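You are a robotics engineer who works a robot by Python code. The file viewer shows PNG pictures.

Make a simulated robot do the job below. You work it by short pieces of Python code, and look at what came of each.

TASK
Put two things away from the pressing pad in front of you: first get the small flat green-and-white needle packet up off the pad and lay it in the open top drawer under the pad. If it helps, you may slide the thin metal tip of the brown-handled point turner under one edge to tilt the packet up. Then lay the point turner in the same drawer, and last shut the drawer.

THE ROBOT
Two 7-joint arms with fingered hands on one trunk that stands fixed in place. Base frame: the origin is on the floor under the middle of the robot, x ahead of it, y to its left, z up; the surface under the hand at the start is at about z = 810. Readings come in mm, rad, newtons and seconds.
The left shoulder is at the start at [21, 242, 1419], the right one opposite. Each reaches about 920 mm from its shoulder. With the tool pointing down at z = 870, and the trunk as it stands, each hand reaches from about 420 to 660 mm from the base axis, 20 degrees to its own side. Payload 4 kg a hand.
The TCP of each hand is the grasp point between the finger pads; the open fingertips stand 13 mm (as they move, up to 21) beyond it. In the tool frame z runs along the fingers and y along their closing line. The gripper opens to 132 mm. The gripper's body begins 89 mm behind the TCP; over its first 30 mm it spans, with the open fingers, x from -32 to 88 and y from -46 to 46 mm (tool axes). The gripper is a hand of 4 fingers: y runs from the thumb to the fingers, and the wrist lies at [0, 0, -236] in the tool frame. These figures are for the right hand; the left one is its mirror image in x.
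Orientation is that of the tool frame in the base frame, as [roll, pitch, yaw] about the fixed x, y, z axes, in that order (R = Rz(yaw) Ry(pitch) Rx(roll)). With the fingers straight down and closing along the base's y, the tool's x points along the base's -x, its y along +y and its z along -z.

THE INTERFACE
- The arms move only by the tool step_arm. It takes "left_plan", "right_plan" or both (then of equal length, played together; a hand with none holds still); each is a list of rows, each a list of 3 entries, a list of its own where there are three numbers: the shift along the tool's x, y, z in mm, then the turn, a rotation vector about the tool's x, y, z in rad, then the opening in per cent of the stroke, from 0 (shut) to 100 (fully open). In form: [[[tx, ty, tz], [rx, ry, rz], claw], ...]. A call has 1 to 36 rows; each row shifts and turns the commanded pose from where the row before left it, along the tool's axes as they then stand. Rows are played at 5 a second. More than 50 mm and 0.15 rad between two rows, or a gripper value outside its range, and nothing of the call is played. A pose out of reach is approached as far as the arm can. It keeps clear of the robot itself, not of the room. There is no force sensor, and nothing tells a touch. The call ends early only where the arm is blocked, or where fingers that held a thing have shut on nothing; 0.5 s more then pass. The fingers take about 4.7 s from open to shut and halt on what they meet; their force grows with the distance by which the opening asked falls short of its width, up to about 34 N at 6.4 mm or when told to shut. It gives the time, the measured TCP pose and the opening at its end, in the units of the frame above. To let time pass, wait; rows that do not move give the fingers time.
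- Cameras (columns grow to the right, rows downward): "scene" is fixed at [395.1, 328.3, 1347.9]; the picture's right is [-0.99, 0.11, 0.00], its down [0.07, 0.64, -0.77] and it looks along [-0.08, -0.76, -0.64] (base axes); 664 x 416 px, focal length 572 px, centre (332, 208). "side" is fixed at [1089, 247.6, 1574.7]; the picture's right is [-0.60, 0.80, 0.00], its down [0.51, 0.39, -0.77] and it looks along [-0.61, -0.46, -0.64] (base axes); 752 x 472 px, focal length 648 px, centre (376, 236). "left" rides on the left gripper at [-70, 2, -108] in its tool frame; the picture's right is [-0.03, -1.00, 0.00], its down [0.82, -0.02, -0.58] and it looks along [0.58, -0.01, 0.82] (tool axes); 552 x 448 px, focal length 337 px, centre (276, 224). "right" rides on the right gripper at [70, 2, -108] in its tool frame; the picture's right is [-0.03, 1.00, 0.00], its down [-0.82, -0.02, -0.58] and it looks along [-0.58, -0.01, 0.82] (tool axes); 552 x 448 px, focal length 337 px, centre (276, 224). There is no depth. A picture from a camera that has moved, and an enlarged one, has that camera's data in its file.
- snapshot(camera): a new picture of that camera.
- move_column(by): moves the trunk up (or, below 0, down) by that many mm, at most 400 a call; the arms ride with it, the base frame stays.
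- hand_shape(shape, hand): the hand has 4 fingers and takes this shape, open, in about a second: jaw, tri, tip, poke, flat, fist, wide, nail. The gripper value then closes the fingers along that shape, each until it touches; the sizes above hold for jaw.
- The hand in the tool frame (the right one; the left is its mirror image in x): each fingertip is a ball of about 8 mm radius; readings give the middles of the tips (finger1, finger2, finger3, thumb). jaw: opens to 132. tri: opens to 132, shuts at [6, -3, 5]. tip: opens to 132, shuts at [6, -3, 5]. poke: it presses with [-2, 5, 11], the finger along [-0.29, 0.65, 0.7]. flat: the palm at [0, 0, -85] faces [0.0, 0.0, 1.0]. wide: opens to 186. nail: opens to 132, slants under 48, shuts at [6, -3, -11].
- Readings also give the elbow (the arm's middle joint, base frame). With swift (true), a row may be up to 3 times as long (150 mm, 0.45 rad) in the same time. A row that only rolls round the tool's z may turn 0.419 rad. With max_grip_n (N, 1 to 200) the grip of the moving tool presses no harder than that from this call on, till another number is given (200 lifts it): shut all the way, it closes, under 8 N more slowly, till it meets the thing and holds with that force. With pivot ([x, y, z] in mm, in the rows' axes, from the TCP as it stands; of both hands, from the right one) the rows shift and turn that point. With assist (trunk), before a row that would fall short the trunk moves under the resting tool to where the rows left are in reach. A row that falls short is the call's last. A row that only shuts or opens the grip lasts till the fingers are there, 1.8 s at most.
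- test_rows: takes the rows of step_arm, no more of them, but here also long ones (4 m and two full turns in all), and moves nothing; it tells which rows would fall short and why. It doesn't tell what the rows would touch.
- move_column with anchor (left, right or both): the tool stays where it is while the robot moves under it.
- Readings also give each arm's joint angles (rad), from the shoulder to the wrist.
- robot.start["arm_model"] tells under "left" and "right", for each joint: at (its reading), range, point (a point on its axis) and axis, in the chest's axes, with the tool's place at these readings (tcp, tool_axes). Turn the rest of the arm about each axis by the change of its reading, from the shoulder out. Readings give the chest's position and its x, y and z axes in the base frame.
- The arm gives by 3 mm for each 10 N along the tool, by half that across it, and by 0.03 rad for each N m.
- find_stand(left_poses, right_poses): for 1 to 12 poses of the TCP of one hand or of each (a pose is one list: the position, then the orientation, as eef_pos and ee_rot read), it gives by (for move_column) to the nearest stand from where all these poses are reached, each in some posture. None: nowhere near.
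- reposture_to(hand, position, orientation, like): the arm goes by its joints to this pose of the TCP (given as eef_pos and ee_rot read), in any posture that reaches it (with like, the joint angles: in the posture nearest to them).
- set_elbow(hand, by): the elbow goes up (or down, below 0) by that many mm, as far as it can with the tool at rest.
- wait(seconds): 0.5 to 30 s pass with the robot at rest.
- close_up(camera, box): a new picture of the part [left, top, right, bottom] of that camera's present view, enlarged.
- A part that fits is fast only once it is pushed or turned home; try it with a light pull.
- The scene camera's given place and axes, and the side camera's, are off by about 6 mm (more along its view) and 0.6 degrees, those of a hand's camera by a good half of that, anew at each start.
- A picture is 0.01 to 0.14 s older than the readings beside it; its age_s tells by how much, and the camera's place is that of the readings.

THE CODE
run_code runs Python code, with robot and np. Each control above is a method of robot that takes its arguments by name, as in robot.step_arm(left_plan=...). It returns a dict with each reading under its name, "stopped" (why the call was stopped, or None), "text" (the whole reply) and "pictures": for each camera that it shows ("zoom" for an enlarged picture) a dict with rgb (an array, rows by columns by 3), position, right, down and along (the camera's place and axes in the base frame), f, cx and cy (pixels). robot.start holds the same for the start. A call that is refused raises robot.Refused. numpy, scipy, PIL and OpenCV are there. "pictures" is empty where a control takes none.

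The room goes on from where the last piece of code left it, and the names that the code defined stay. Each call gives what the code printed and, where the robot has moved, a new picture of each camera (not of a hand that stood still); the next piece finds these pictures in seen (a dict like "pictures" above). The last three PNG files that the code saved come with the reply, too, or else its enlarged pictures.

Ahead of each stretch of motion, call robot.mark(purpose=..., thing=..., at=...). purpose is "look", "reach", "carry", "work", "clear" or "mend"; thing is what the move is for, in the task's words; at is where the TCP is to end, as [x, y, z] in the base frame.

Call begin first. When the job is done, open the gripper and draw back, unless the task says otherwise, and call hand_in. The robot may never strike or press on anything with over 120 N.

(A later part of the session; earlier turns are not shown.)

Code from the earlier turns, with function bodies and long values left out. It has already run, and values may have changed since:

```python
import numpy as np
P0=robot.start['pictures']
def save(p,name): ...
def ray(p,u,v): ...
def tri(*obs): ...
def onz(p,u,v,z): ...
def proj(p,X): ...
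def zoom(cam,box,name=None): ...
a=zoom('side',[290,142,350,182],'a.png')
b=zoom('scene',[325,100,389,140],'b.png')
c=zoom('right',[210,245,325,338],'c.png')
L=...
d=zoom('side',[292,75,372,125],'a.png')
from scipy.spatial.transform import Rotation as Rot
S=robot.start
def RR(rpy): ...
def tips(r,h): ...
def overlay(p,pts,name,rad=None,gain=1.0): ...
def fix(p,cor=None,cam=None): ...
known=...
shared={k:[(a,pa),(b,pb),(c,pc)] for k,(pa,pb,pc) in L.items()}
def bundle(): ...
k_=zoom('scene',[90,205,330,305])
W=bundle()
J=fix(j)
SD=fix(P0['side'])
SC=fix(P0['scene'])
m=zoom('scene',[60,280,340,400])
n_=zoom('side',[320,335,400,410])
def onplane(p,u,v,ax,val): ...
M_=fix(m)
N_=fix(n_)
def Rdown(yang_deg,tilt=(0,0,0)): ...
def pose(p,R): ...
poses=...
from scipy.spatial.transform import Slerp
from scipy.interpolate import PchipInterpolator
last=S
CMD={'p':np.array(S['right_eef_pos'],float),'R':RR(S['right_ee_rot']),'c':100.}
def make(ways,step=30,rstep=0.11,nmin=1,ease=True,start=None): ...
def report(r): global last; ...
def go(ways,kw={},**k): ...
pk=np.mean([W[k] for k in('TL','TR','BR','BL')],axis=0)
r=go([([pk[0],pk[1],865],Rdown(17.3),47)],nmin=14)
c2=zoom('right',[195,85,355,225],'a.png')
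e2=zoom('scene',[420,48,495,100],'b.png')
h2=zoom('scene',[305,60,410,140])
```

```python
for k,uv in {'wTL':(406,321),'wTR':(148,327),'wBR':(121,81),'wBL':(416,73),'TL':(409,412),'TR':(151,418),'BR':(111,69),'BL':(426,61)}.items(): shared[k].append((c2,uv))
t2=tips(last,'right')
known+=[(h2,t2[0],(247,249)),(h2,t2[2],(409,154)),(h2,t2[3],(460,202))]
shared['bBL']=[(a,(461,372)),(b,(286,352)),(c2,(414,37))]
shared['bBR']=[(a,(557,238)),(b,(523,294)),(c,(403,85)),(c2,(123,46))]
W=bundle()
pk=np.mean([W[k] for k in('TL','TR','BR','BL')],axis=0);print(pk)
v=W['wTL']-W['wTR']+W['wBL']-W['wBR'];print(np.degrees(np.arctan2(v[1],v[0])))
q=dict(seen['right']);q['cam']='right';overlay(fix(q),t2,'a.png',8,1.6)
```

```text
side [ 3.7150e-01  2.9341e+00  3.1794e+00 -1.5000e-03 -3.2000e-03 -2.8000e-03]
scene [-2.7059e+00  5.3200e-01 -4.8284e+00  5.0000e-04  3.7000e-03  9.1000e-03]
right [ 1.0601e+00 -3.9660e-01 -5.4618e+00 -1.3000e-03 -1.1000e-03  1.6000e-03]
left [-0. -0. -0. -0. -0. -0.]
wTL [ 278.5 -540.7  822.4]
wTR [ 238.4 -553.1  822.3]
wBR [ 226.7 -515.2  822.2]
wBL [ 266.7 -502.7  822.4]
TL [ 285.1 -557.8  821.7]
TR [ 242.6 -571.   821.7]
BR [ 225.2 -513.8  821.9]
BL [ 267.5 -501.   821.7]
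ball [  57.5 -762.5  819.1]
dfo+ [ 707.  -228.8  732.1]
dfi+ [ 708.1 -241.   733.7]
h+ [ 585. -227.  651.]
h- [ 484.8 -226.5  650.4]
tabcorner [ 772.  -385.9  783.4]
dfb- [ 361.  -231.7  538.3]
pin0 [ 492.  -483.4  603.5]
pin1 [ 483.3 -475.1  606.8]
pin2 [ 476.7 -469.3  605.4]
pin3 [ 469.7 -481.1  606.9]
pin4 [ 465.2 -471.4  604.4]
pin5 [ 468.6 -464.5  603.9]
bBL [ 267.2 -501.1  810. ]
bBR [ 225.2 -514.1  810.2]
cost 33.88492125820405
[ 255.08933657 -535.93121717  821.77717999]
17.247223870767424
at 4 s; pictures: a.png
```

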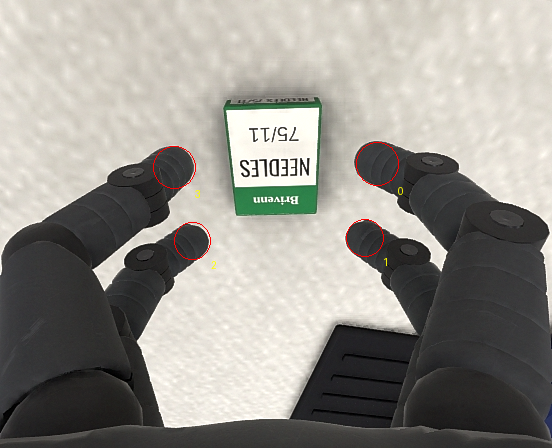

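```python
robot.mark(purpose='reach',thing='needle packet',at=[255.1,-535.9,824.])
rows,end,_,_=make([([255.1,-535.7,824.0],Rdown(17.3),42)],step=12)
rows.append([[0,0,0],[0,0,0],0]);end['c']=0
r=robot.step_arm(right_plan=rows,max_grip_n=10);CMD.update(end);report(r)
h3=zoom('scene',[315,80,400,145]);h3['cam']='scene';overlay(fix(h3),[],'c.png',8,1.5)
```

```text
stopped None t 6.5
right_eef_pos [255.2, -535.9, 824.6]
right_ee_rot [-3.141, -0.003, 1.871]
right_grip_width 40.8
right_fingertips [[17.7, 28.3, 5.3], [-18.1, 28.5, 4.6], [-17.3, -28.0, 5.3], [17.8, -27.9, 5.6]]
right_joint angles [-0.089, 1.293, -0.737, 1.602, 1.147, -0.791, 0.003]
right_elbow [33.3, -579.7, 1302.1]
chest position [0.6, -0.3, 1417.1]
left_eef_pos [324.3, -40.3, 815.8]
cmd [ 255.1 -535.7  824. ] rot err [0.001 0.003 0.002]
at 7 s; pictures: scene, right, side, c.png
```

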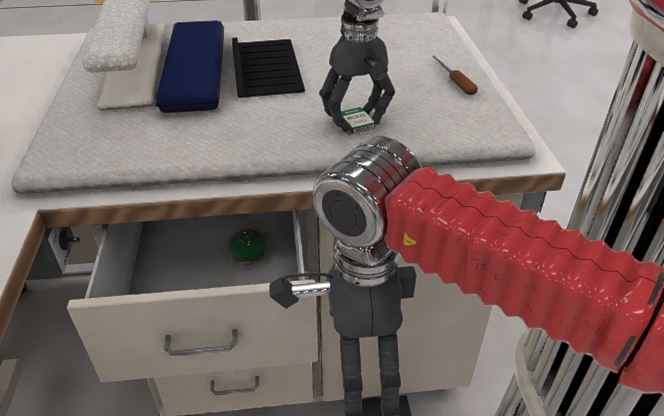

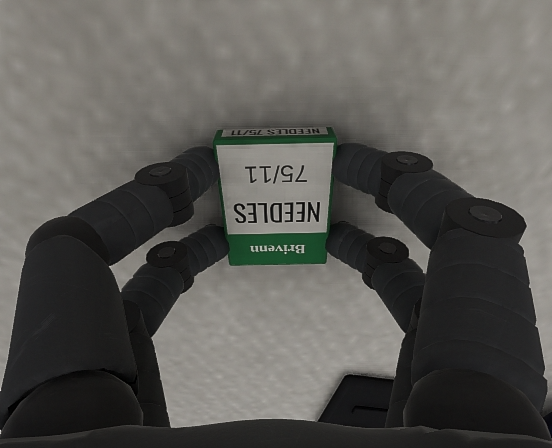

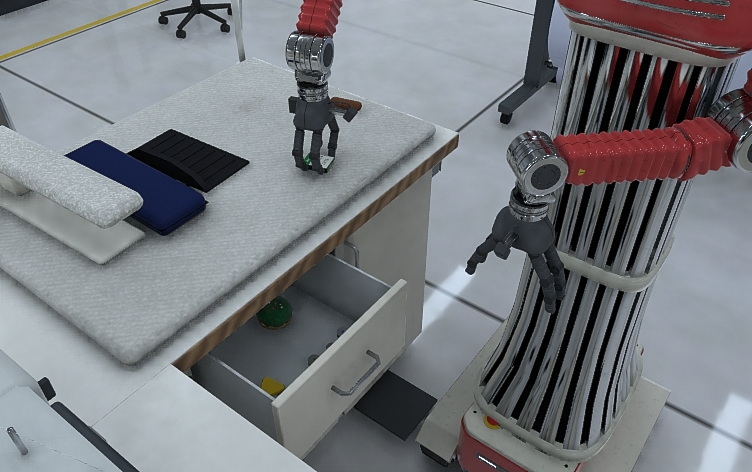

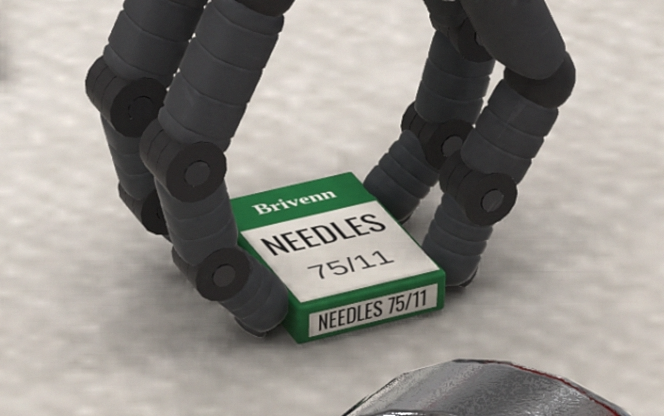

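```python
def cur(cam):
    q=dict(seen[cam]);q['cam']=cam;return fix(q)
def totool(X,r=None):
    r=r or last;return (RR(r['right_ee_rot']).T@(np.array(X)-r['right_eef_pos'])).round(1)
Q_=cur('right');H3=fix(h3)
for u,v in [((197,173),(486,214)),((224,275),(407,159)),((492,200),(160,172))]:
    X,er=tri((H3,*u),(Q_,*v));print(totool(X),er)
for tgt in ([480,-313,880],[520,-313,880],[560,-313,880],[560,-313,900]):
    rows,end,P,Q=make([([258,-533,865],Rdown(17.3),0),([340,-440,885],Rdown(50),0),(tgt,Rdown(90),0)])
    print(tgt,len(rows),robot.test_rows(right_plan=rows)['text'][:300])
print('estop',tri((P0['left'],290,101),(fix(P0['side']),492,422)))
```

```text
[ 27.4  51.9 -44.7] [0.1, 0.1]
[ 26.7  43.7 -11.5] [0.0, 0.0]
[ 26.2 -36.  -14.6] [0.5, 0.5]
[480, -313, 880] 15 every row is in reach
right fingertips at the last pose, as now bent (base frame): [[461.0, -285.0, 875.0], [497.0, -285.0, 875.0], [497.0, -341.0, 875.0], [461.0, -341.0, 875.0]]
[520, -313, 880] 16 every row is in reach
right fingertips at the last pose, as now bent (base frame): [[501.0, -285.0, 875.0], [537.0, -285.0, 875.0], [537.0, -341.0, 875.0], [501.0, -341.0, 875.0]]
[560, -313, 880] 18 every row is in reach
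right fingertips at the last pose, as now bent (base frame): [[541.0, -285.0, 875.0], [577.0, -285.0, 875.0], [577.0, -341.0, 875.0], [541.0, -341.0, 875.0]]
[560, -313, 900] 18 every row is in reach
right fingertips at the last pose, as now bent (base frame): [[541.0, -285.0, 895.0], [577.0, -285.0, 895.0], [577.0, -341.0, 895.0], [541.0, -341.0, 895.0]]
estop (array([210.7, -70.9, 247.8]), [2.0, 2.0])
at 7 s; pictures: scene, side
```

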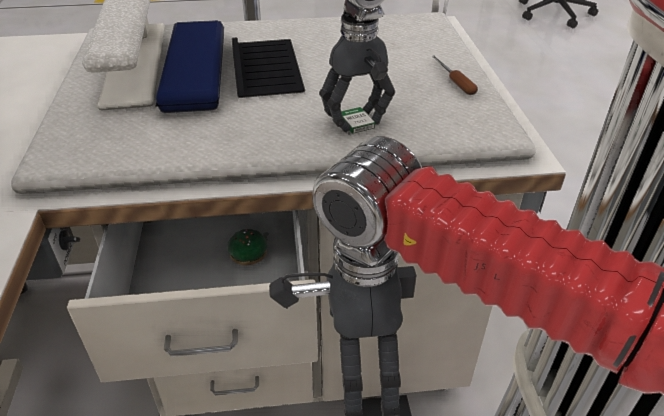

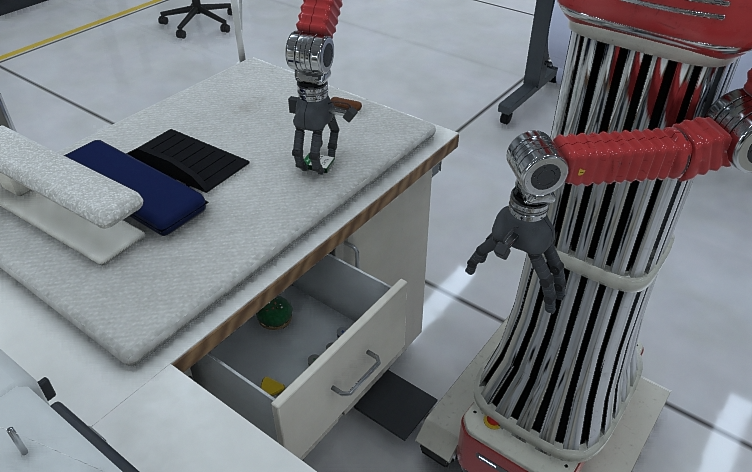

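```python
robot.mark(purpose='carry',thing='needle packet',at=[556.,-315.,579.])
r=go([([258,-533,858],Rdown(17.3),0),([360,-425,882],Rdown(50),0),([552,-316,875],Rdown(90),0)],step=28)
```

```text
17 rows
stopped None t 10.4
right_eef_pos [551.6, -315.3, 874.9]
right_ee_rot [-3.136, 0.0, -3.14]
right_grip_width 40.2
right_fingertips [[17.7, 28.3, 5.3], [-18.1, 28.5, 4.6], [-17.3, -28.0, 5.3], [16.8, -27.1, 4.9]]
right_joint angles [0.766, 0.55, -0.958, 1.059, 0.93, -1.346, -1.201]
right_elbow [251.2, -406.6, 1202.9]
chest position [0.9, -0.2, 1417.1]
left_eef_pos [324.5, -40.2, 815.7]
cmd [ 552. -316.  875.] rot err [ 0.006 -0.    -0.002]
at 10 s; pictures: scene, right, side
```

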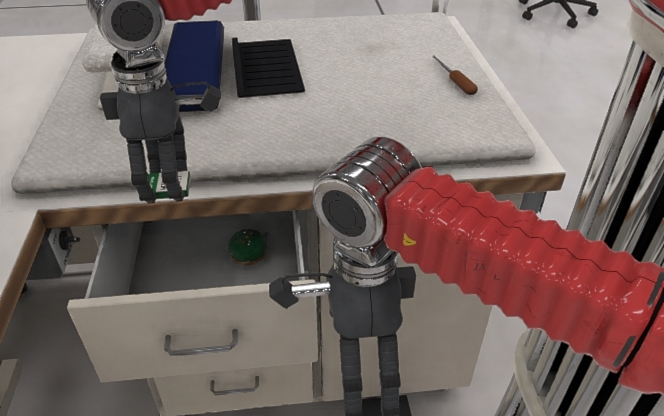

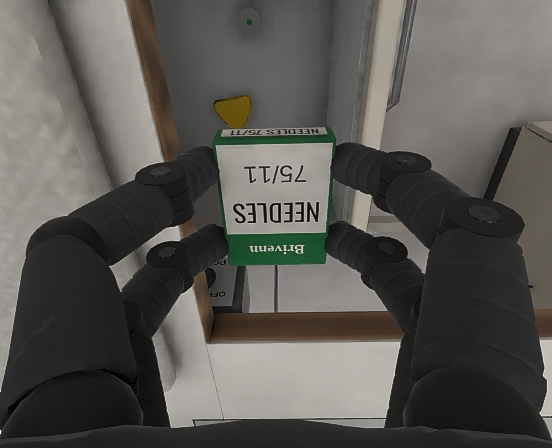

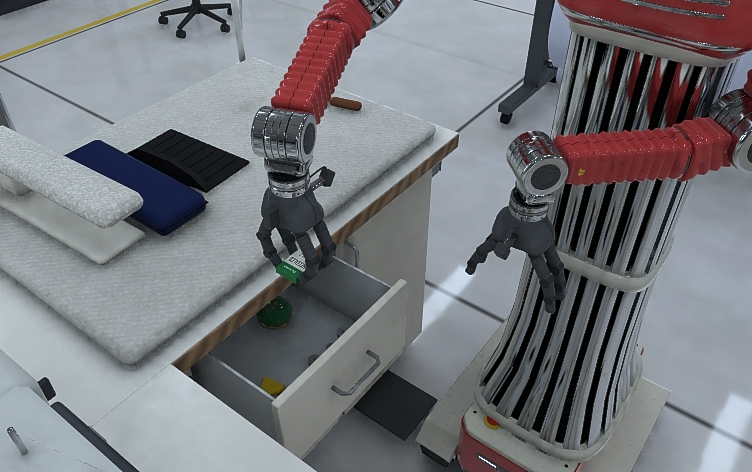

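```python
c3=zoom('right',[195,0,405,150]);c3['cam']='right';overlay(c3,[],'a.png',gain=1.6)
j2=zoom('side',[250,320,360,402]);j2['cam']='side';overlay(j2,[],'b.png',gain=2.0)
j3=zoom('side',[235,95,355,290]);j3['cam']='side';overlay(j3,[],'c.png',gain=1.5)
```

```text
at 10 s; pictures: a.png, b.png, c.png
```

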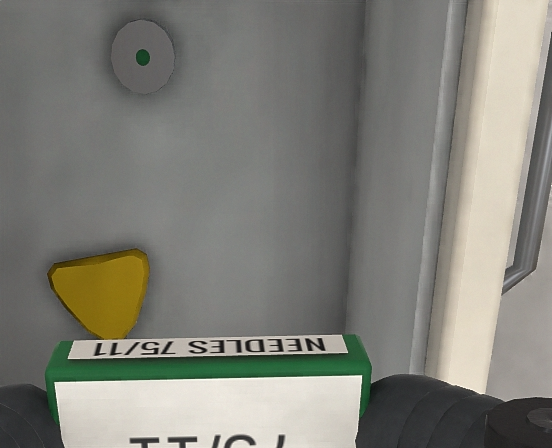

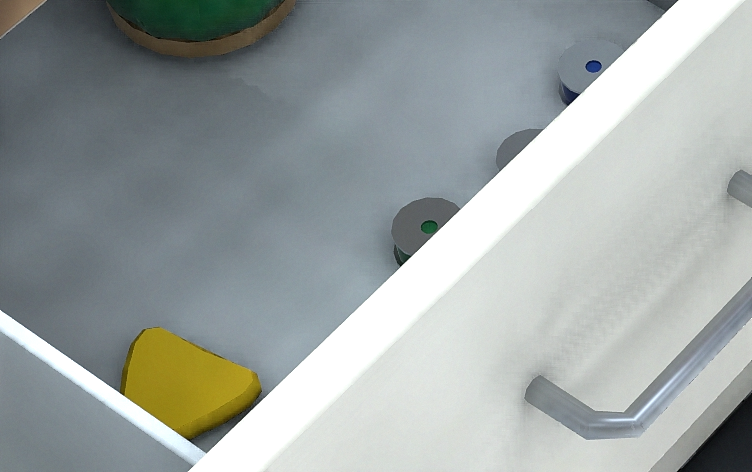

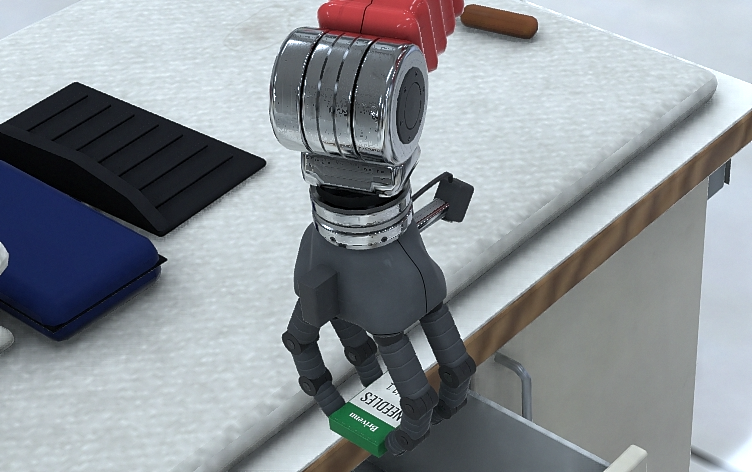

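```python
q=dict(seen['right']);q['cam']='right';q1=q
shared['bobG']=[(c3,(143,57)),(j2,(430,227))]
shared['tabcorner'].append((q1,(207,343)))
shared['chalkA']=[(c3,(53,269)),(j2,(150,330))]
W=bundle()
C3=fix(c3);J2=fix(j2);Q1=fix(q1)
zb=W['bobG'][2]
print('bob rim',[onz(C3,u,v,zb) for u,v in[(143,19),(143,94),(111,57),(175,57)]])
print('other bobs',onz(J2,594,66,zb),onz(J2,533,158,zb))
print('chalk',[onz(C3,u,v,zb-8) for u,v in[(50,264),(138,248),(149,257),(148,285),(130,338)]])
print('floor/front wall',[onz(C3,u,v,zb-11) for u,v in[(365,10),(346,320)]])
print('inner wall top inner edge',[onz(C3,u,v,714) for u,v in[(449,10),(412,365)]])
print('panel inner',[onz(C3,u,v,734) for u,v in[(467,10),(426,365)]],'outer',[onz(C3,u,v,733) for u,v in[(537,10),(488,380)]])
print('table edge',[onz(Q1,u,v,784) for u,v in[(126,3),(160,155),(207,343)]],[onz(Q1,u,v,750) for u,v in[(151,3),(180,150)]])
```

```text
side [-4.3840e-01  2.5398e+00  3.3741e+00 -1.7000e-03 -2.7000e-03 -1.5000e-03]
scene [-3.6084e+00  4.9600e-01 -2.0905e+00  8.0000e-04  5.2000e-03  7.5000e-03]
right [ 8.7790e-01 -4.4280e-01 -5.6189e+00 -1.5000e-03 -4.0000e-04  3.0000e-04]
left [-0. -0. -0. -0.  0. -0.]
wTL [ 278.3 -540.5  822.6]
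wTR [ 238.2 -553.   822.5]
wBR [ 226.6 -515.1  822.4]
wBL [ 266.5 -502.6  822.5]
TL [ 284.9 -557.6  822. ]
TR [ 242.5 -570.9  821.9]
BR [ 225.  -513.8  822.1]
BL [ 267.3 -500.9  821.9]
ball [  57.8 -761.6  819.8]
dfo+ [ 706.  -230.8  730.1]
dfi+ [ 707.2 -243.   731.7]
h+ [ 584.  -228.8  649.2]
h- [ 483.8 -228.   649.1]
tabcorner [ 771.1 -389.6  780.2]
dfb- [ 359.9 -233.2  537.1]
pin0 [ 490.9 -485.1  602.1]
pin1 [ 482.2 -476.8  605.4]
pin2 [ 475.6 -471.   604. ]
pin3 [ 468.5 -482.8  605.6]
pin4 [ 464.  -473.   603.1]
pin5 [ 467.5 -466.1  602.6]
bBL [ 267.  -501.1  810.2]
bBR [ 225.1 -514.1  810.4]
bobG [ 510.1 -343.4  569. ]
chalkA [ 595.  -392.1  562.5]
cost 36.919418517059
bob rim [array([ 497.2, -342.7,  569. ]), array([ 523.4, -344.5,  569. ]), array([ 509.9, -356.6,  569. ]), array([ 510.5, -330.6,  569. ])]
other bobs [ 420.  -344.5  569. ] [ 465.4 -334.6  569. ]
chalk [array([ 593.1, -393.4,  561. ]), array([ 586.8, -351.7,  561. ]), array([ 590.9, -346.8,  561. ]), array([ 603.8, -348.1,  561. ]), array([ 629.2, -358.6,  561. ])]
floor/front wall [array([ 496.6, -253.2,  558. ]), array([ 623.6, -252.7,  558. ])]
inner wall top inner edge [array([ 490.8, -253.3,  714. ]), array([ 586.2, -252.7,  714. ])]
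panel inner [array([ 490.1, -253.4,  734. ]), array([ 578.5, -252.9,  734. ])] outer [array([ 490.5, -236.3,  733. ]), array([ 584. , -233.5,  733. ])]
table edge [array([ 484.8, -389.9,  784. ]), array([ 567. , -390.9,  784. ]), array([ 765.6, -388.4,  784. ])] [array([ 486. , -387.9,  750. ]), array([ 578., -388.,  750.])]
at 10 s; pictures: none, as the robot has not moved
```

```python
J3=fix(j3)
for uv in [(291,341),(308,386),(408,404),(394,449)]: print(totool(onplane(J3,*uv,0,551.6+27)))
robot.mark(purpose='carry',thing='needle packet',at=[559.,-323.,572.])
r=robot.move_column(by=-280,anchor='right');report(r)
```

```text
[-26.9 -52.1 -43.6]
[-26.9 -41.7 -10.3]
[-27.1  48.8 -44.6]
[-27.1  32.8   3.4]
stopped None t 15.2
right_eef_pos [553.2, -316.6, 874.8]
right_ee_rot [3.138, 0.0, 3.14]
right_grip_width 40.2
right_fingertips [[17.7, 28.3, 5.3], [-18.1, 28.5, 4.6], [-17.3, -28.0, 5.3], [16.8, -27.1, 4.9]]
right_joint angles [1.096, 0.773, -0.78, 1.628, 1.168, -1.929, -0.949]
right_elbow [284.5, -472.9, 1009.3]
chest position [26.1, -0.2, 1137.1]
left_eef_pos [323.6, -38.6, 538.1]
cmd [ 552. -316.  875.] rot err [-0.004 -0.     0.002]
at 15 s; pictures: scene, left, side
```

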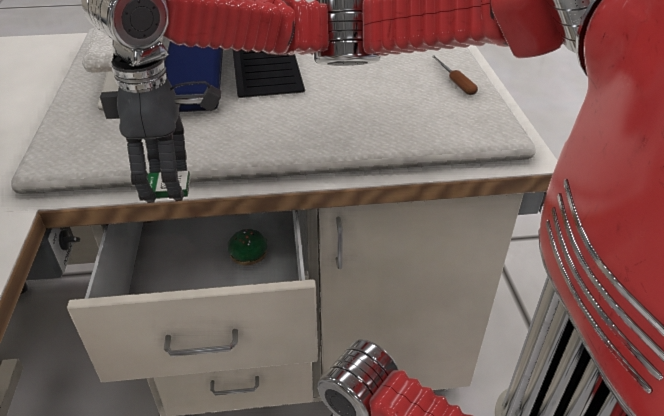

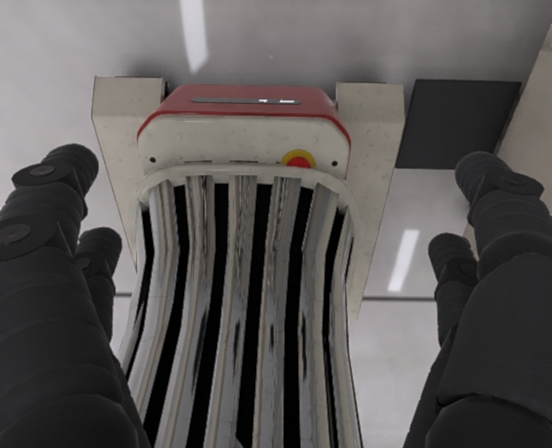

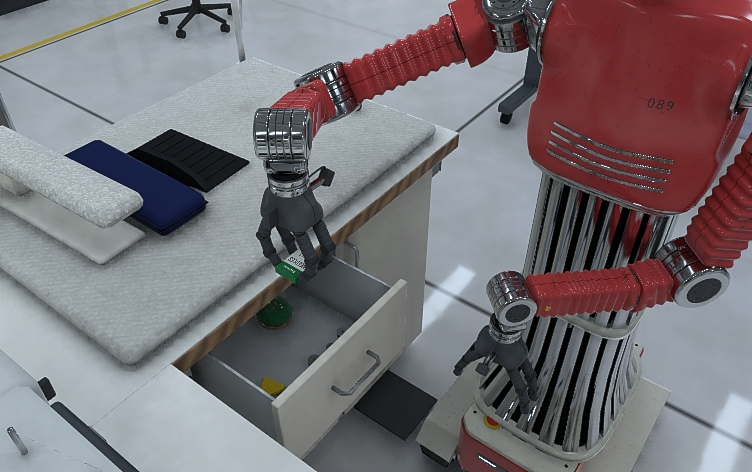

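```python
def sync():
    CMD['p']=np.array(last['right_eef_pos'],float);CMD['R']=RR(last['right_ee_rot'])
sync()
robot.mark(purpose='carry',thing='needle packet',at=[559.,-323.,572.])
r=go([([555,-317,730],Rdown(90),0),([557,-322,680],Rdown(90),0),([558,-323,625],Rdown(90),0)],step=22)
```

```text
14 rows
stopped None t 18.4
right_eef_pos [555.3, -323.2, 623.2]
right_ee_rot [-3.136, -0.006, -3.14]
right_grip_width 40.2
right_fingertips [[17.7, 28.3, 5.3], [-18.1, 28.5, 4.6], [-17.3, -28.0, 5.3], [16.8, -27.1, 4.9]]
right_joint angles [0.869, 0.672, -1.016, 1.258, 0.998, -1.391, -1.105]
right_elbow [262.5, -443.3, 938.9]
chest position [25.9, -0.3, 1137.6]
left_eef_pos [323.3, -40.9, 537.2]
cmd [ 558. -323.  625.] rot err [ 0.006  0.006 -0.002]
at 18 s; pictures: scene, right, side
```

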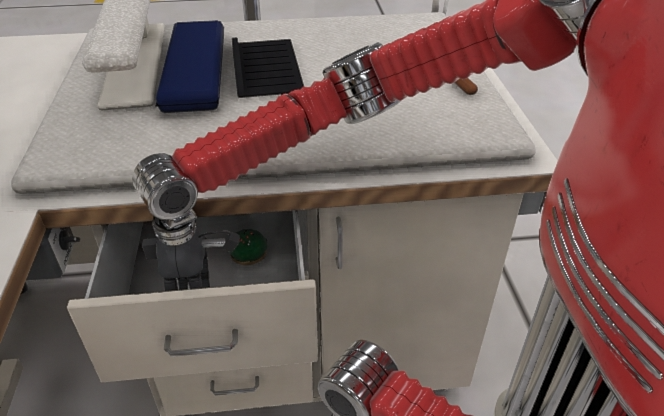

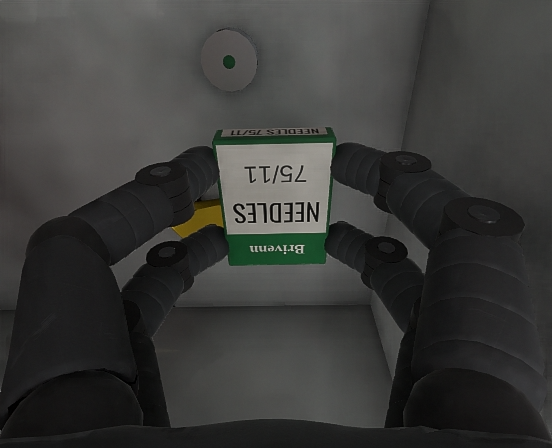

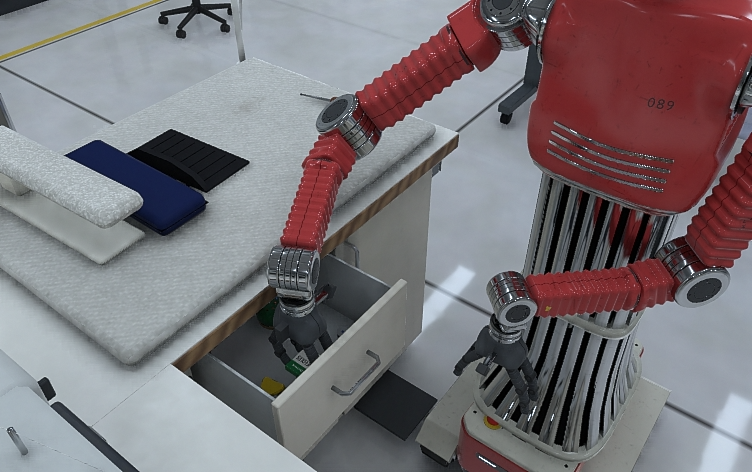

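```python
q2=dict(seen['right']);q2['cam']='right';Q2=fix(q2)
overlay(q2,[],'a.png',gain=2.6)
print('bob',tri((Q2,229,62),(C3,143,57),(J2,430,227)),tri((Q2,229,62),(C3,143,57)),tri((Q2,229,62),(J2,430,227)))
K=fix(k_)
for z in (550,555,560,565):
    print(z,'x+ floor edge',onz(Q2,371,304,z),onz(Q2,180,307,z),onz(Q2,8,310,z),'scene',onz(K,147,120,z),onz(K,108,312,z),'front',onz(Q2,431,3,z),onz(C3,365,10,z))
for z in (567,569,571,573): print(z,[onz(Q2,u,v,z) for u,v in[(229,29),(230,92),(201,61),(258,61)]],[onz(C3,u,v,z) for u,v in[(111,57),(175,57)]])
print('chalk',[onz(Q2,u,v,563) for u,v in[(197,202),(219,200),(173,228)]])
j4=zoom('side',[250,325,345,400]);j4['cam']='side';overlay(j4,[],'b.png',gain=2.2)
```

```text
bob (array([ 510.4, -343.2,  569.7]), [0.6, 0.4, 0.6]) (array([ 509.9, -342.9,  574.9]), [0.3, 0.3]) (array([ 510.6, -342.9,  570.2]), [0.5, 0.5])
550 x+ floor edge [ 695.2 -250.2  550. ] [ 695.8 -405.5  550. ] [ 696.8 -548.9  550. ] scene [ 691.7 -612.9  550. ] [ 691.4 -418.   550. ] front [ 491.7 -250.4  550. ] [ 497. -252.  550.]
555 x+ floor edge [ 689.5 -252.1  555. ] [ 690.1 -403.2  555. ] [ 691.1 -542.7  555. ] scene [ 689.9 -607.   555. ] [ 689.6 -413.4  555. ] front [ 491.5 -252.2  555. ] [ 496.8 -252.7  555. ]
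560 x+ floor edge [ 683.8 -254.   560. ] [ 684.4 -400.9  560. ] [ 685.4 -536.6  560. ] scene [ 688.1 -601.1  560. ] [ 687.8 -408.7  560. ] front [ 491.2 -254.1  560. ] [ 496.6 -253.4  560. ]
565 x+ floor edge [ 678.1 -255.9  565. ] [ 678.7 -398.7  565. ] [ 679.6 -530.4  565. ] scene [ 686.2 -595.2  565. ] [ 685.9 -404.   565. ] front [ 491. -256.  565.] [ 496.4 -254.1  565. ]
567 [array([ 498.3, -342.4,  567. ]), array([ 524.6, -344.7,  567. ]), array([ 510.7, -356.5,  567. ]), array([ 511.3, -330.4,  567. ])] [array([ 510.1, -356.8,  567. ]), array([ 510.6, -330.7,  567. ])]
569 [array([ 498.1, -342.1,  569. ]), array([ 524.1, -344.4,  569. ]), array([ 510.4, -356.1,  569. ]), array([ 511. , -330.3,  569. ])] [array([ 509.9, -356.6,  569. ]), array([ 510.5, -330.6,  569. ])]
571 [array([ 497.9, -341.8,  571. ]), array([ 523.6, -344.1,  571. ]), array([ 510. , -355.7,  571. ]), array([ 510.7, -330.2,  571. ])] [array([ 509.8, -356.4,  571. ]), array([ 510.3, -330.5,  571. ])]
573 [array([ 497.8, -341.6,  573. ]), array([ 523.1, -343.8,  573. ]), array([ 509.7, -355.3,  573. ]), array([ 510.3, -330.1,  573. ])] [array([ 509.6, -356.2,  573. ]), array([ 510.2, -330.4,  573. ])]
chalk [array([ 588.3, -371.7,  563. ]), array([ 587.2, -358.3,  563. ]), array([ 607.1, -390. ,  563. ])]
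at 18 s; pictures: a.png, b.png
```

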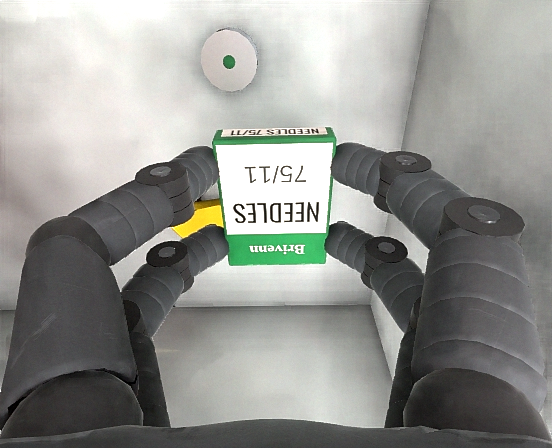

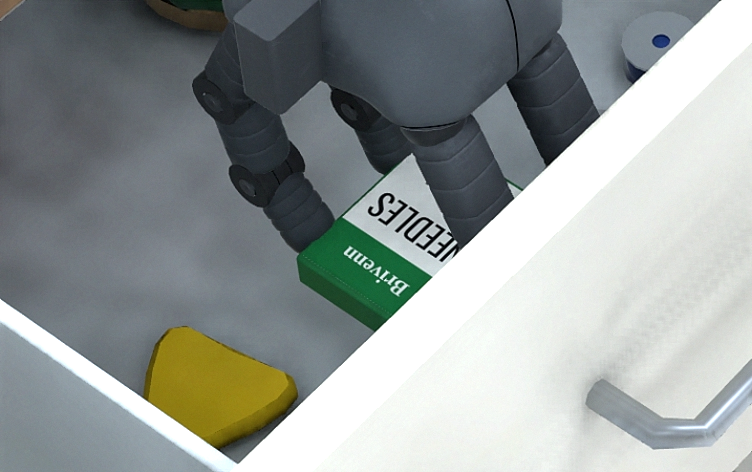

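```python
sync()
robot.mark(purpose='carry',thing='needle packet',at=[557.,-322.,570.5])
r=go([([557,-322.3,570.5],Rdown(90),0)],step=12)
j4=zoom('side',[250,325,345,400]);j4['cam']='side';overlay(j4,[],'b.png',gain=2.2)
q=robot.snapshot(camera='right')['pictures']['right'];overlay(q,[],'a.png',gain=2.6)
```

```text
7 rows
stopped None t 20.2
right_eef_pos [557.8, -322.8, 572.6]
right_ee_rot [3.137, 0.005, 3.141]
right_grip_width 39.5
right_fingertips [[17.7, 28.3, 5.3], [-17.7, 27.3, 4.9], [-17.3, -28.0, 5.3], [17.6, -28.0, 5.9]]
right_joint angles [0.836, 0.6, -1.026, 1.103, 0.972, -1.278, -1.168]
right_elbow [262.8, -420.5, 923.4]
chest position [25.9, -0.3, 1137.6]
left_eef_pos [323.3, -40.9, 537.2]
cmd [ 557.  -322.3  570.5] rot err [-0.005 -0.005  0.001]
at 20 s; pictures: scene, right, side, b.png, a.png
```

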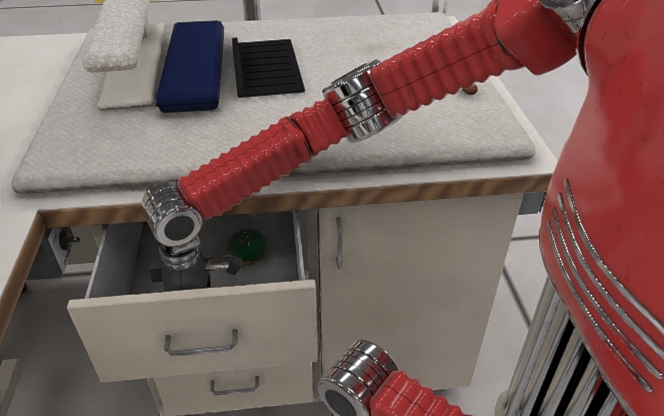

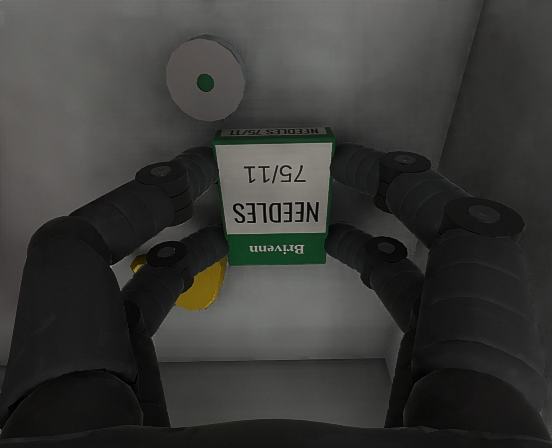

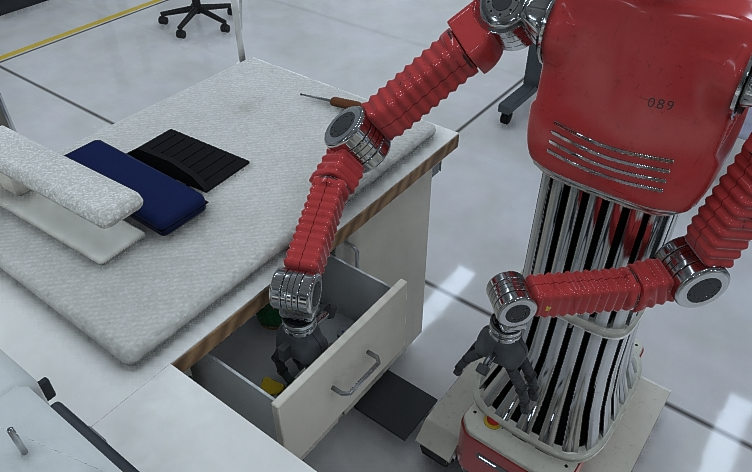

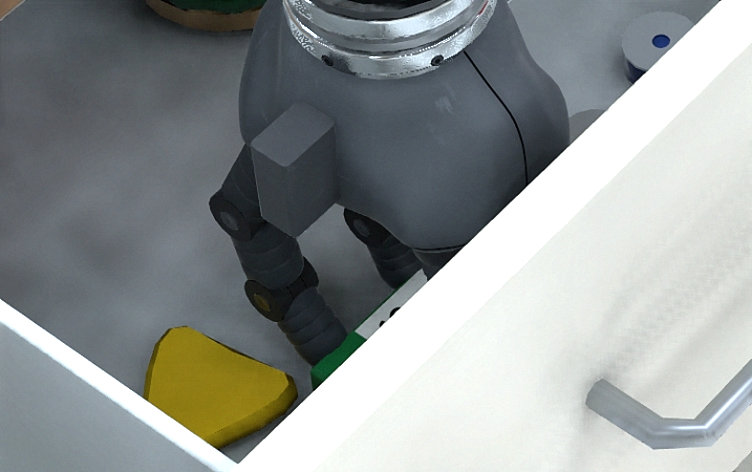

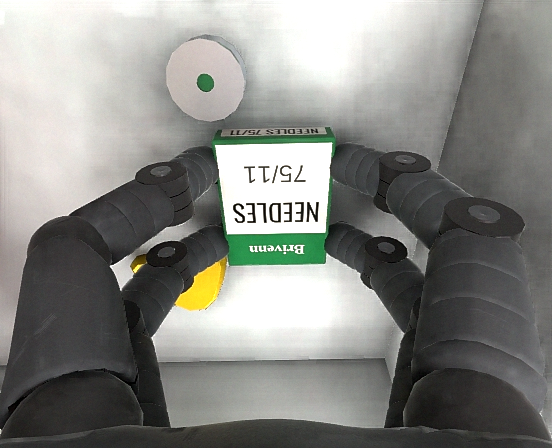

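```python
q3=dict(seen['right']);q3['cam']='right';Q3=fix(q3)
print('bob',tri((Q3,205,82.5),(Q2,229,62),(J2,430,227)),tri((Q3,205,82.5),(Q2,229,62)))
print('corner',tri((Q3,385,358),(Q2,371,304)))
for z in (552,555,558,561): print(z,onz(Q3,385,358,z),onz(Q3,165,362,z),onz(Q2,371,304,z),onz(Q2,180,307,z),onz(Q3,484,2,z))
```

```text
bob (array([ 509.9, -343.2,  569. ]), [1.0, 1.2, 0.3]) (array([ 513.8, -346.7,  549. ]), [0.7, 0.7])
corner (array([ 697.2, -249.3,  548.2]), [0.2, 0.2])
552 [ 691.1 -251.1  552. ] [ 691.1 -400.3  552. ] [ 692.9 -251.   552. ] [ 693.6 -404.6  552. ] [ 490.1 -251.2  552. ]
555 [ 686.4 -252.7  555. ] [ 686.4 -398.5  555. ] [ 689.5 -252.1  555. ] [ 690.1 -403.2  555. ] [ 489.9 -252.8  555. ]
558 [ 681.7 -254.2  558. ] [ 681.7 -396.7  558. ] [ 686.1 -253.2  558. ] [ 686.7 -401.9  558. ] [ 489.8 -254.3  558. ]
561 [ 677.  -255.8  561. ] [ 677.  -394.9  561. ] [ 682.7 -254.4  561. ] [ 683.3 -400.5  561. ] [ 489.6 -255.9  561. ]
at 20 s; pictures: none, as the robot has not moved
```

```python
robot.mark(purpose='carry',thing='needle packet',at=[557.,-322.,568.5])
r=robot.step_arm(right_plan=[[[0.3,0,2.5],[0,0,0],0],[[0.2,0,1.5],[0,0,0],0],[[0,0,0],[0,0,0],40]]);CMD['c']=40;report(r);sync()
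q=robot.snapshot(camera='right')['pictures']['right'];overlay(q,[],'a.png',gain=2.6)
E2=fix(e2);D=fix(d)
print('ball',tri((E2,142,70),(D,87,184)))
for z in (820,822):print(z,'shaft root',onz(E2,290,203,z),'end',onz(E2,449,340,z),onz(D,368,243,z),onz(D,640,297,z),'sides',onz(E2,420,238,z),onz(E2,335,305,z))
```

```text
stopped None t 21.8
right_eef_pos [557.8, -320.0, 567.6]
right_ee_rot [3.137, 0.005, 3.141]
right_grip_width 55.0
right_fingertips [[17.7, 33.9, 4.7], [-18.2, 33.8, 5.6], [-17.8, -37.4, 5.1], [17.8, -36.6, 5.4]]
right_joint angles [0.833, 0.59, -1.028, 1.087, 0.969, -1.267, -1.173]
right_elbow [265.8, -416.5, 919.3]
chest position [25.9, -0.2, 1137.6]
left_eef_pos [323.3, -40.9, 537.2]
cmd [ 557.  -322.3  570.5] rot err [-0.005 -0.005  0.001]
ball (array([  57.4, -761.8,  819.6]), [0.1, 0.1])
820 shaft root [  40.1 -682.5  820. ] end [  22.  -609.3  820. ] [  38.2 -682.9  820. ] [  18.5 -610.2  820. ] sides [  13.5 -660.5  820. ] [  44.  -629.5  820. ]
822 shaft root [  41.5 -678.6  822. ] end [  23.5 -605.8  822. ] [  41.  -680.5  822. ] [  21.3 -607.9  822. ] sides [  14.9 -656.7  822. ] [  45.3 -625.9  822. ]
at 22 s; pictures: scene, right, side, a.png
```

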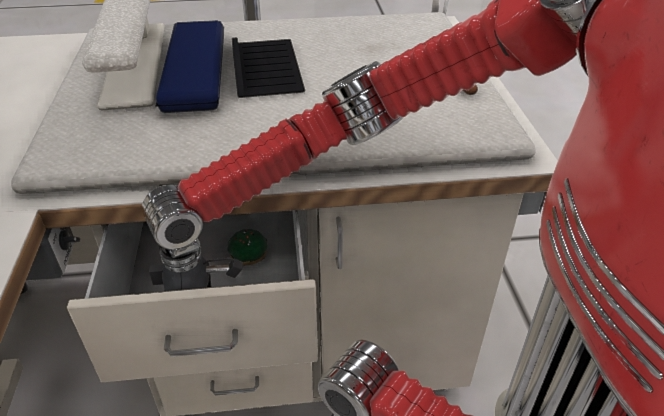

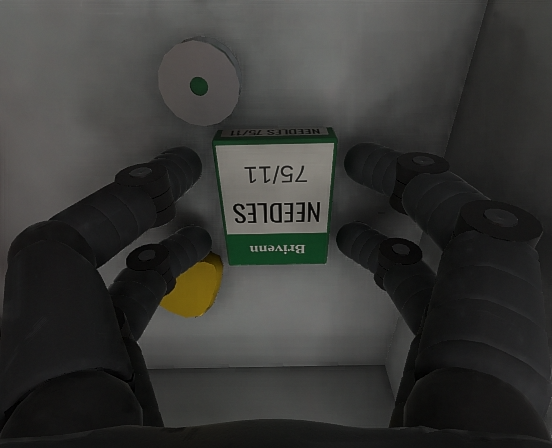

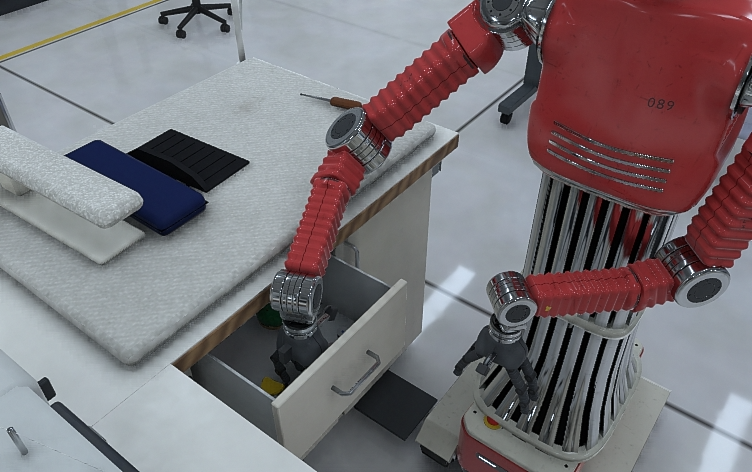

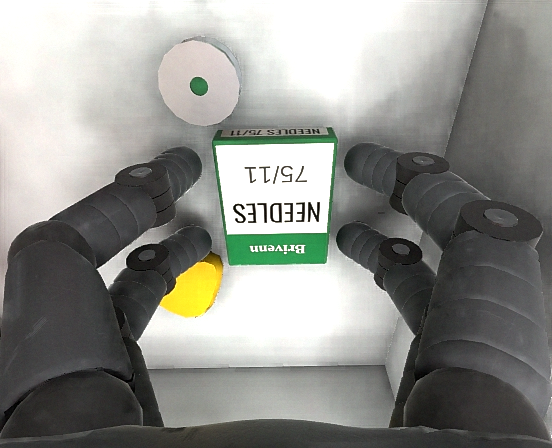

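```python
print('wrist face',onz(J3,411,105,1111)-np.array([551.6,-316.5,1111]))
ways=[([557,-321,610],Rdown(90),40),([556,-320,700],Rdown(90),32),([548,-320,795],Rdown(90),32),([490,-345,852],Rdown(82),32),([290,-510,868],Rdown(50),32),([33.3,-651.7,868],Rdown(12.9),32)]
rows,end,P,Q=make(ways,step=36)
print(len(rows));print(P.round(0))
print(robot.test_rows(right_plan=rows)['text'])
```

```text
wrist face [-8.5 38.2  0. ]
27
[[ 558. -320.  580.]
 [ 557. -321.  604.]
 [ 557. -321.  638.]
 [ 556. -320.  673.]
 [ 556. -320.  707.]
 [ 554. -320.  744.]
 [ 551. -320.  778.]
 [ 543. -321.  808.]
 [ 519. -331.  836.]
 [ 490. -345.  852.]
 [ 466. -360.  856.]
 [ 440. -380.  860.]
 [ 414. -403.  862.]
 [ 388. -427.  865.]
 [ 361. -452.  866.]
 [ 333. -477.  867.]
 [ 305. -499.  868.]
 [ 277. -519.  868.]
 [ 249. -537.  868.]
 [ 219. -555.  868.]
 [ 190. -573.  868.]
 [ 160. -590.  868.]
 [ 129. -606.  868.]
 [  98. -622.  868.]
 [  67. -637.  868.]
 [  45. -647.  868.]
 [  33. -652.  868.]]
every row is in reach
right fingertips at the last pose, as now bent (base frame): [[62.0, -628.0, 864.0], [70.0, -663.0, 864.0], [1.0, -679.0, 864.0], [-5.0, -644.0, 864.0]]
at 22 s; pictures: scene, side
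```

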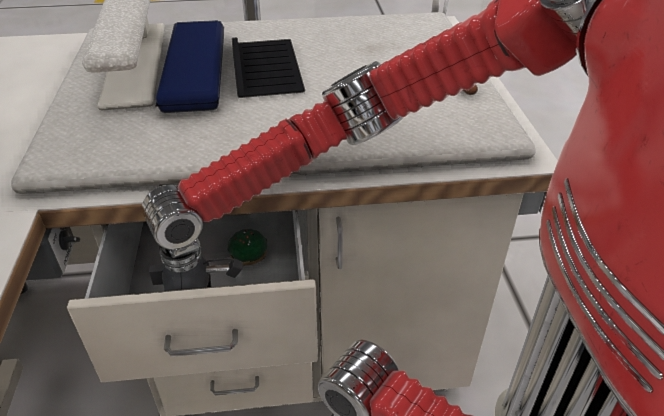

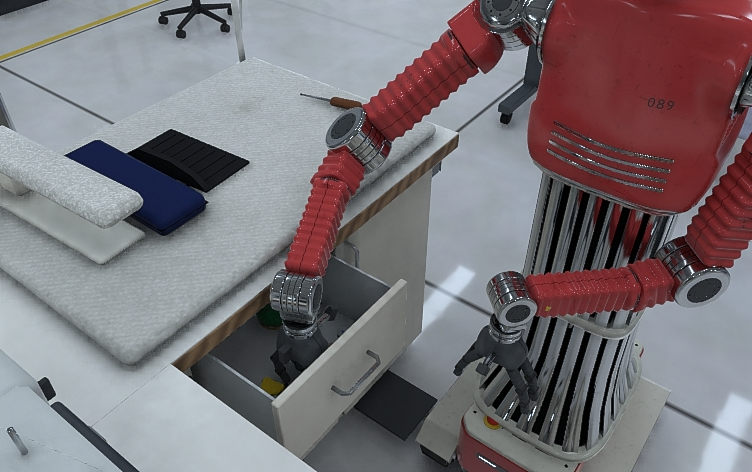

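```python
robot.mark(purpose='reach',thing='point turner',at=[33.3,-651.7,825.])
r=go(ways,step=36)
c4=zoom('right',[160,70,400,370]);c4['cam']='right';overlay(c4,[],'a.png',gain=1.4)
j5=zoom('side',[235,280,385,405]);j5['cam']='side';overlay(j5,[],'b.png',gain=2.0)
```

```text
27 rows
stopped None t 27.7
right_eef_pos [31.8, -653.5, 869.9]
right_ee_rot [3.139, 0.002, 1.797]
right_grip_width 42.7
right_fingertips [[17.3, 28.9, 5.3], [-17.8, 28.8, 6.0], [-19.0, -28.9, 5.5], [17.7, -29.9, 4.4]]
right_joint angles [0.934, 2.506, -1.667, 2.03, 1.951, -0.85, -0.88]
right_elbow [-155.1, -476.9, 1316.7]
chest position [26.0, -0.3, 1139.2]
left_eef_pos [323.0, -40.9, 537.4]
cmd [  33.3 -651.7  868. ] rot err [-0.003 -0.002 -0.001]
at 28 s; pictures: scene, right, side, a.png, b.png
```

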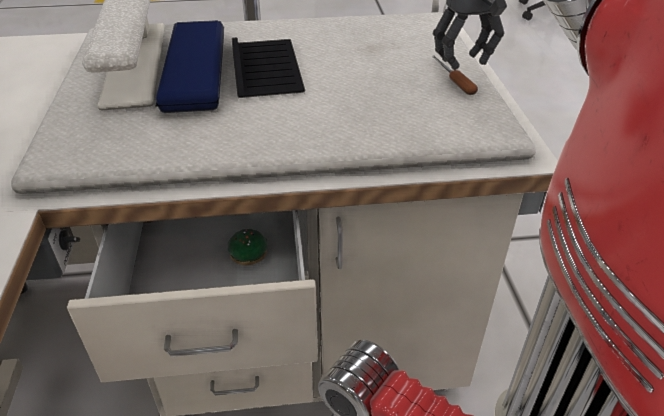

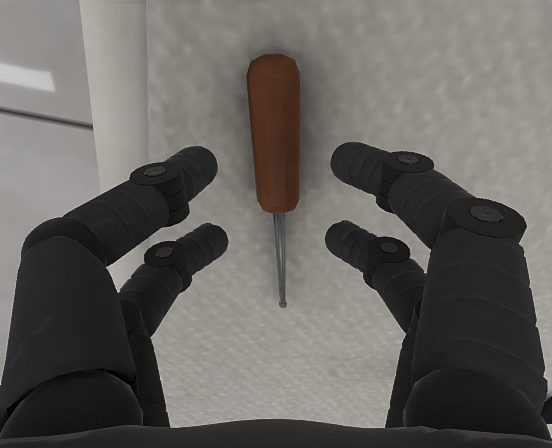

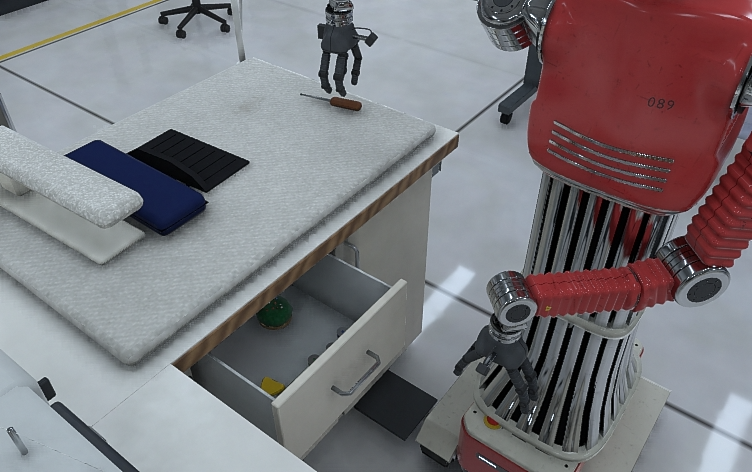

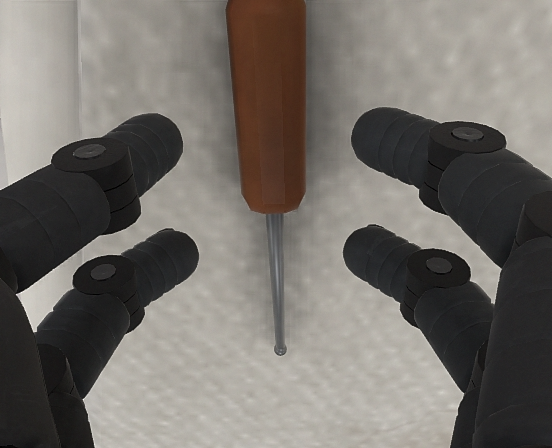

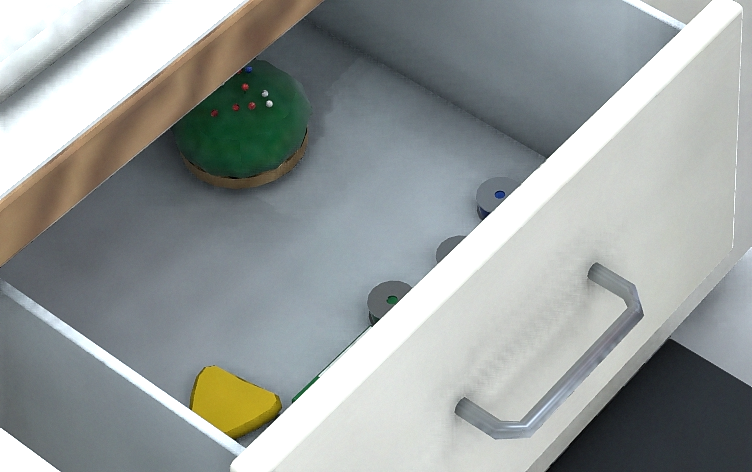

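```python
Q4=cur('right');C4=fix(c4);J5=fix(j5)
print('ball',tri((C4,280,350),(E2,142,70),(D,87,184)),onz(C4,280,350,820))
for nm,uv in dict(front=(279,209),rear=(274,54),l1=(247,78),r1=(300,77),l2=(257,198),r2=(299,197)).items(): print(nm,onz(Q4,*uv,821))
print('pincushion base',[onz(J5,*uv,554) for uv in[(186,170),(240,189),(290,174),(308,145)]],[onz(K,*uv,554) for uv in[(391,218),(438,238),(486,210)]])
# rough hand model: spheres in the tool frame
def handmodel(w,turner=True):
    s=[];hw=w/2
    for x in(-18,18):
        for sg in(-1,1):
            a_=np.array([x,sg*(hw+8),5]);b_=np.array([x,sg*(hw+20),-13]);c_=np.array([x,sg*(51+(hw-20)*.6),-44]);d_=np.array([x,sg*33,-90])
            for p0,p1,r_ in((a_,b_,9),(b_,c_,10),(c_,d_,12)):
                for t in np.linspace(0,1,4): s.append((*(p0+(p1-p0)*t),r_,'finger'))
            for z in(-100,-120): s.append((x,sg*30,z,18,'palm'))
    for z in(-140,-155,-170,-185): s.append((0,0,z,34,'flange'))
    s.append((0,0,-205,40,'flange'));s.append((0,0,-236,52,'wrist'))
    s+= [(75,2,-118,22,'cam'),(50,2,-125,14,'cam'),(-40,0,-110,14,'block'),(-40,0,-130,14,'block')]
    if turner:
        for x in np.linspace(-24,42,6): s.append((x,0,5,11,'T'))
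        for x in np.linspace(-112,-30,10): s.append((x,0,5,3,'T'))
    return s
BOX={'table':([-70,-1000,748],[1500,-388,783]),'pad':([-25,-950,783],[810,-420,810]),'innerfront':([373,-253,540],[696,-246,713]),'panel':([358,-247,537],[708,-229,733]),'wall-':([373,-700,540],[381,-246,713]),'wall+':([689,-700,540],[696,-246,713]),'packet':([528,-343,554],[588,-298,566]),'chalk':([587,-394,554],[630,-346,563])}
CYL={'bobG':(510,-343,13,569),'bobM':(465,-335,13,569),'bobB':(420,-344,13,569),'pinc':(472,-481,37,606)}
def clear(p,R,model):
    out={}
    X=np.array([m_[:3] for m_ in model],float)@R.T+p;r_=np.array([m_[3] for m_ in model],float)
    for k,(lo,hi) in BOX.items():
        dd=np.linalg.norm(np.maximum(np.maximum(np.array(lo)-X,X-np.array(hi)),0),axis=1)-r_;i=dd.argmin();out[k]=(round(dd[i]),model[i][4])
    for k,(cx,cy,rr,zt) in CYL.items():
        dd=np.hypot(np.maximum(np.hypot(X[:,0]-cx,X[:,1]-cy)-rr,0),np.maximum(X[:,2]-zt,0))-r_;i=dd.argmin();out[k]=(round(dd[i]),model[i][4])
    return {k:v for k,v in out.items() if v[0]<25}
def Rplace(yaw,tilt): return Rot.from_euler('z',yaw,degrees=True).as_matrix()@Rot.from_euler('x',-tilt,degrees=True).as_matrix()@Rdown(90)
for p,yaw,tilt in [([548,-407,575],-15,20),([548,-404,575],-18,19),([545,-400,575],-22,19),([555,-415,575],-8,22),([548,-407,575],-15,22)]:
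    print(p,yaw,tilt,clear(np.array(p),Rplace(yaw,tilt),handmodel(33)))
```

```text
ball (array([  58.2, -761.1,  820.4]), [0.9, 0.7, 0.1]) [  58.9 -762.7  820. ]
front [  39.6 -683.5  821. ]
rear [  21.1 -605.9  821. ]
l1 [  11.1 -617.8  821. ]
r1 [  34.4 -612.7  821. ]
l2 [  26.1 -678.8  821. ]
r2 [  48.9 -673.5  821. ]
pincushion base [array([ 501.2, -503.8,  554. ]), array([ 493.3, -470.1,  554. ]), array([ 468.6, -455.7,  554. ]), array([ 446.6, -462.6,  554. ])] [array([ 504.5, -480.8,  554. ]), array([ 471.6, -457.1,  554. ]), array([ 437.5, -480.9,  554. ])]
[548, -407, 575] -15 20 {'table': (5, 'flange'), 'packet': (13, 'finger'), 'chalk': (6, 'finger'), 'bobG': (15, 'finger'), 'pinc': (24, 'finger')}
[548, -404, 575] -18 19 {'table': (5, 'flange'), 'packet': (11, 'finger'), 'chalk': (5, 'finger'), 'bobG': (16, 'finger')}
[545, -400, 575] -22 19 {'table': (7, 'flange'), 'packet': (7, 'finger'), 'chalk': (6, 'finger'), 'bobG': (14, 'finger')}
[555, -415, 575] -8 22 {'table': (5, 'flange'), 'wall+': (20, 'T'), 'packet': (18, 'finger'), 'chalk': (2, 'finger'), 'bobG': (21, 'finger')}
[548, -407, 575] -15 22 {'table': (11, 'flange'), 'packet': (11, 'finger'), 'chalk': (6, 'finger'), 'bobG': (15, 'finger')}
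at 28 s; pictures: none, as the robot has not moved
```

```python
sync()
robot.mark(purpose='reach',thing='point turner',at=[31.7,-652.,826.7])
rows,end,_,_=make([([31.7,-652,826.7],Rdown(13.4),30)],step=13)
rows.append([[0,0,0],[0,0,0],0]);end['c']=0
r=robot.step_arm(right_plan=rows,max_grip_n=14);CMD.update(end);report(r)
h3=zoom('scene',[420,30,520,110]);h3['cam']='scene';overlay(fix(h3),[],'c.png',8,1.5)
```

```text
stopped None t 30.8
right_eef_pos [33.3, -652.9, 827.0]
right_ee_rot [-3.137, -0.001, 1.799]
right_grip_width 19.4
right_fingertips [[18.5, 17.0, 4.7], [-17.4, 17.7, 5.5], [-17.6, -17.1, 4.6], [17.9, -16.8, 5.0]]
right_joint angles [0.935, 2.416, -1.754, 2.012, 1.878, -0.754, -0.82]
right_elbow [-138.6, -502.3, 1298.7]
chest position [26.0, -0.3, 1139.2]
left_eef_pos [323.0, -40.9, 537.3]
cmd [  31.7 -652.   826.7] rot err [0.005 0.001 0.006]
at 31 s; pictures: scene, right, side, c.png
```

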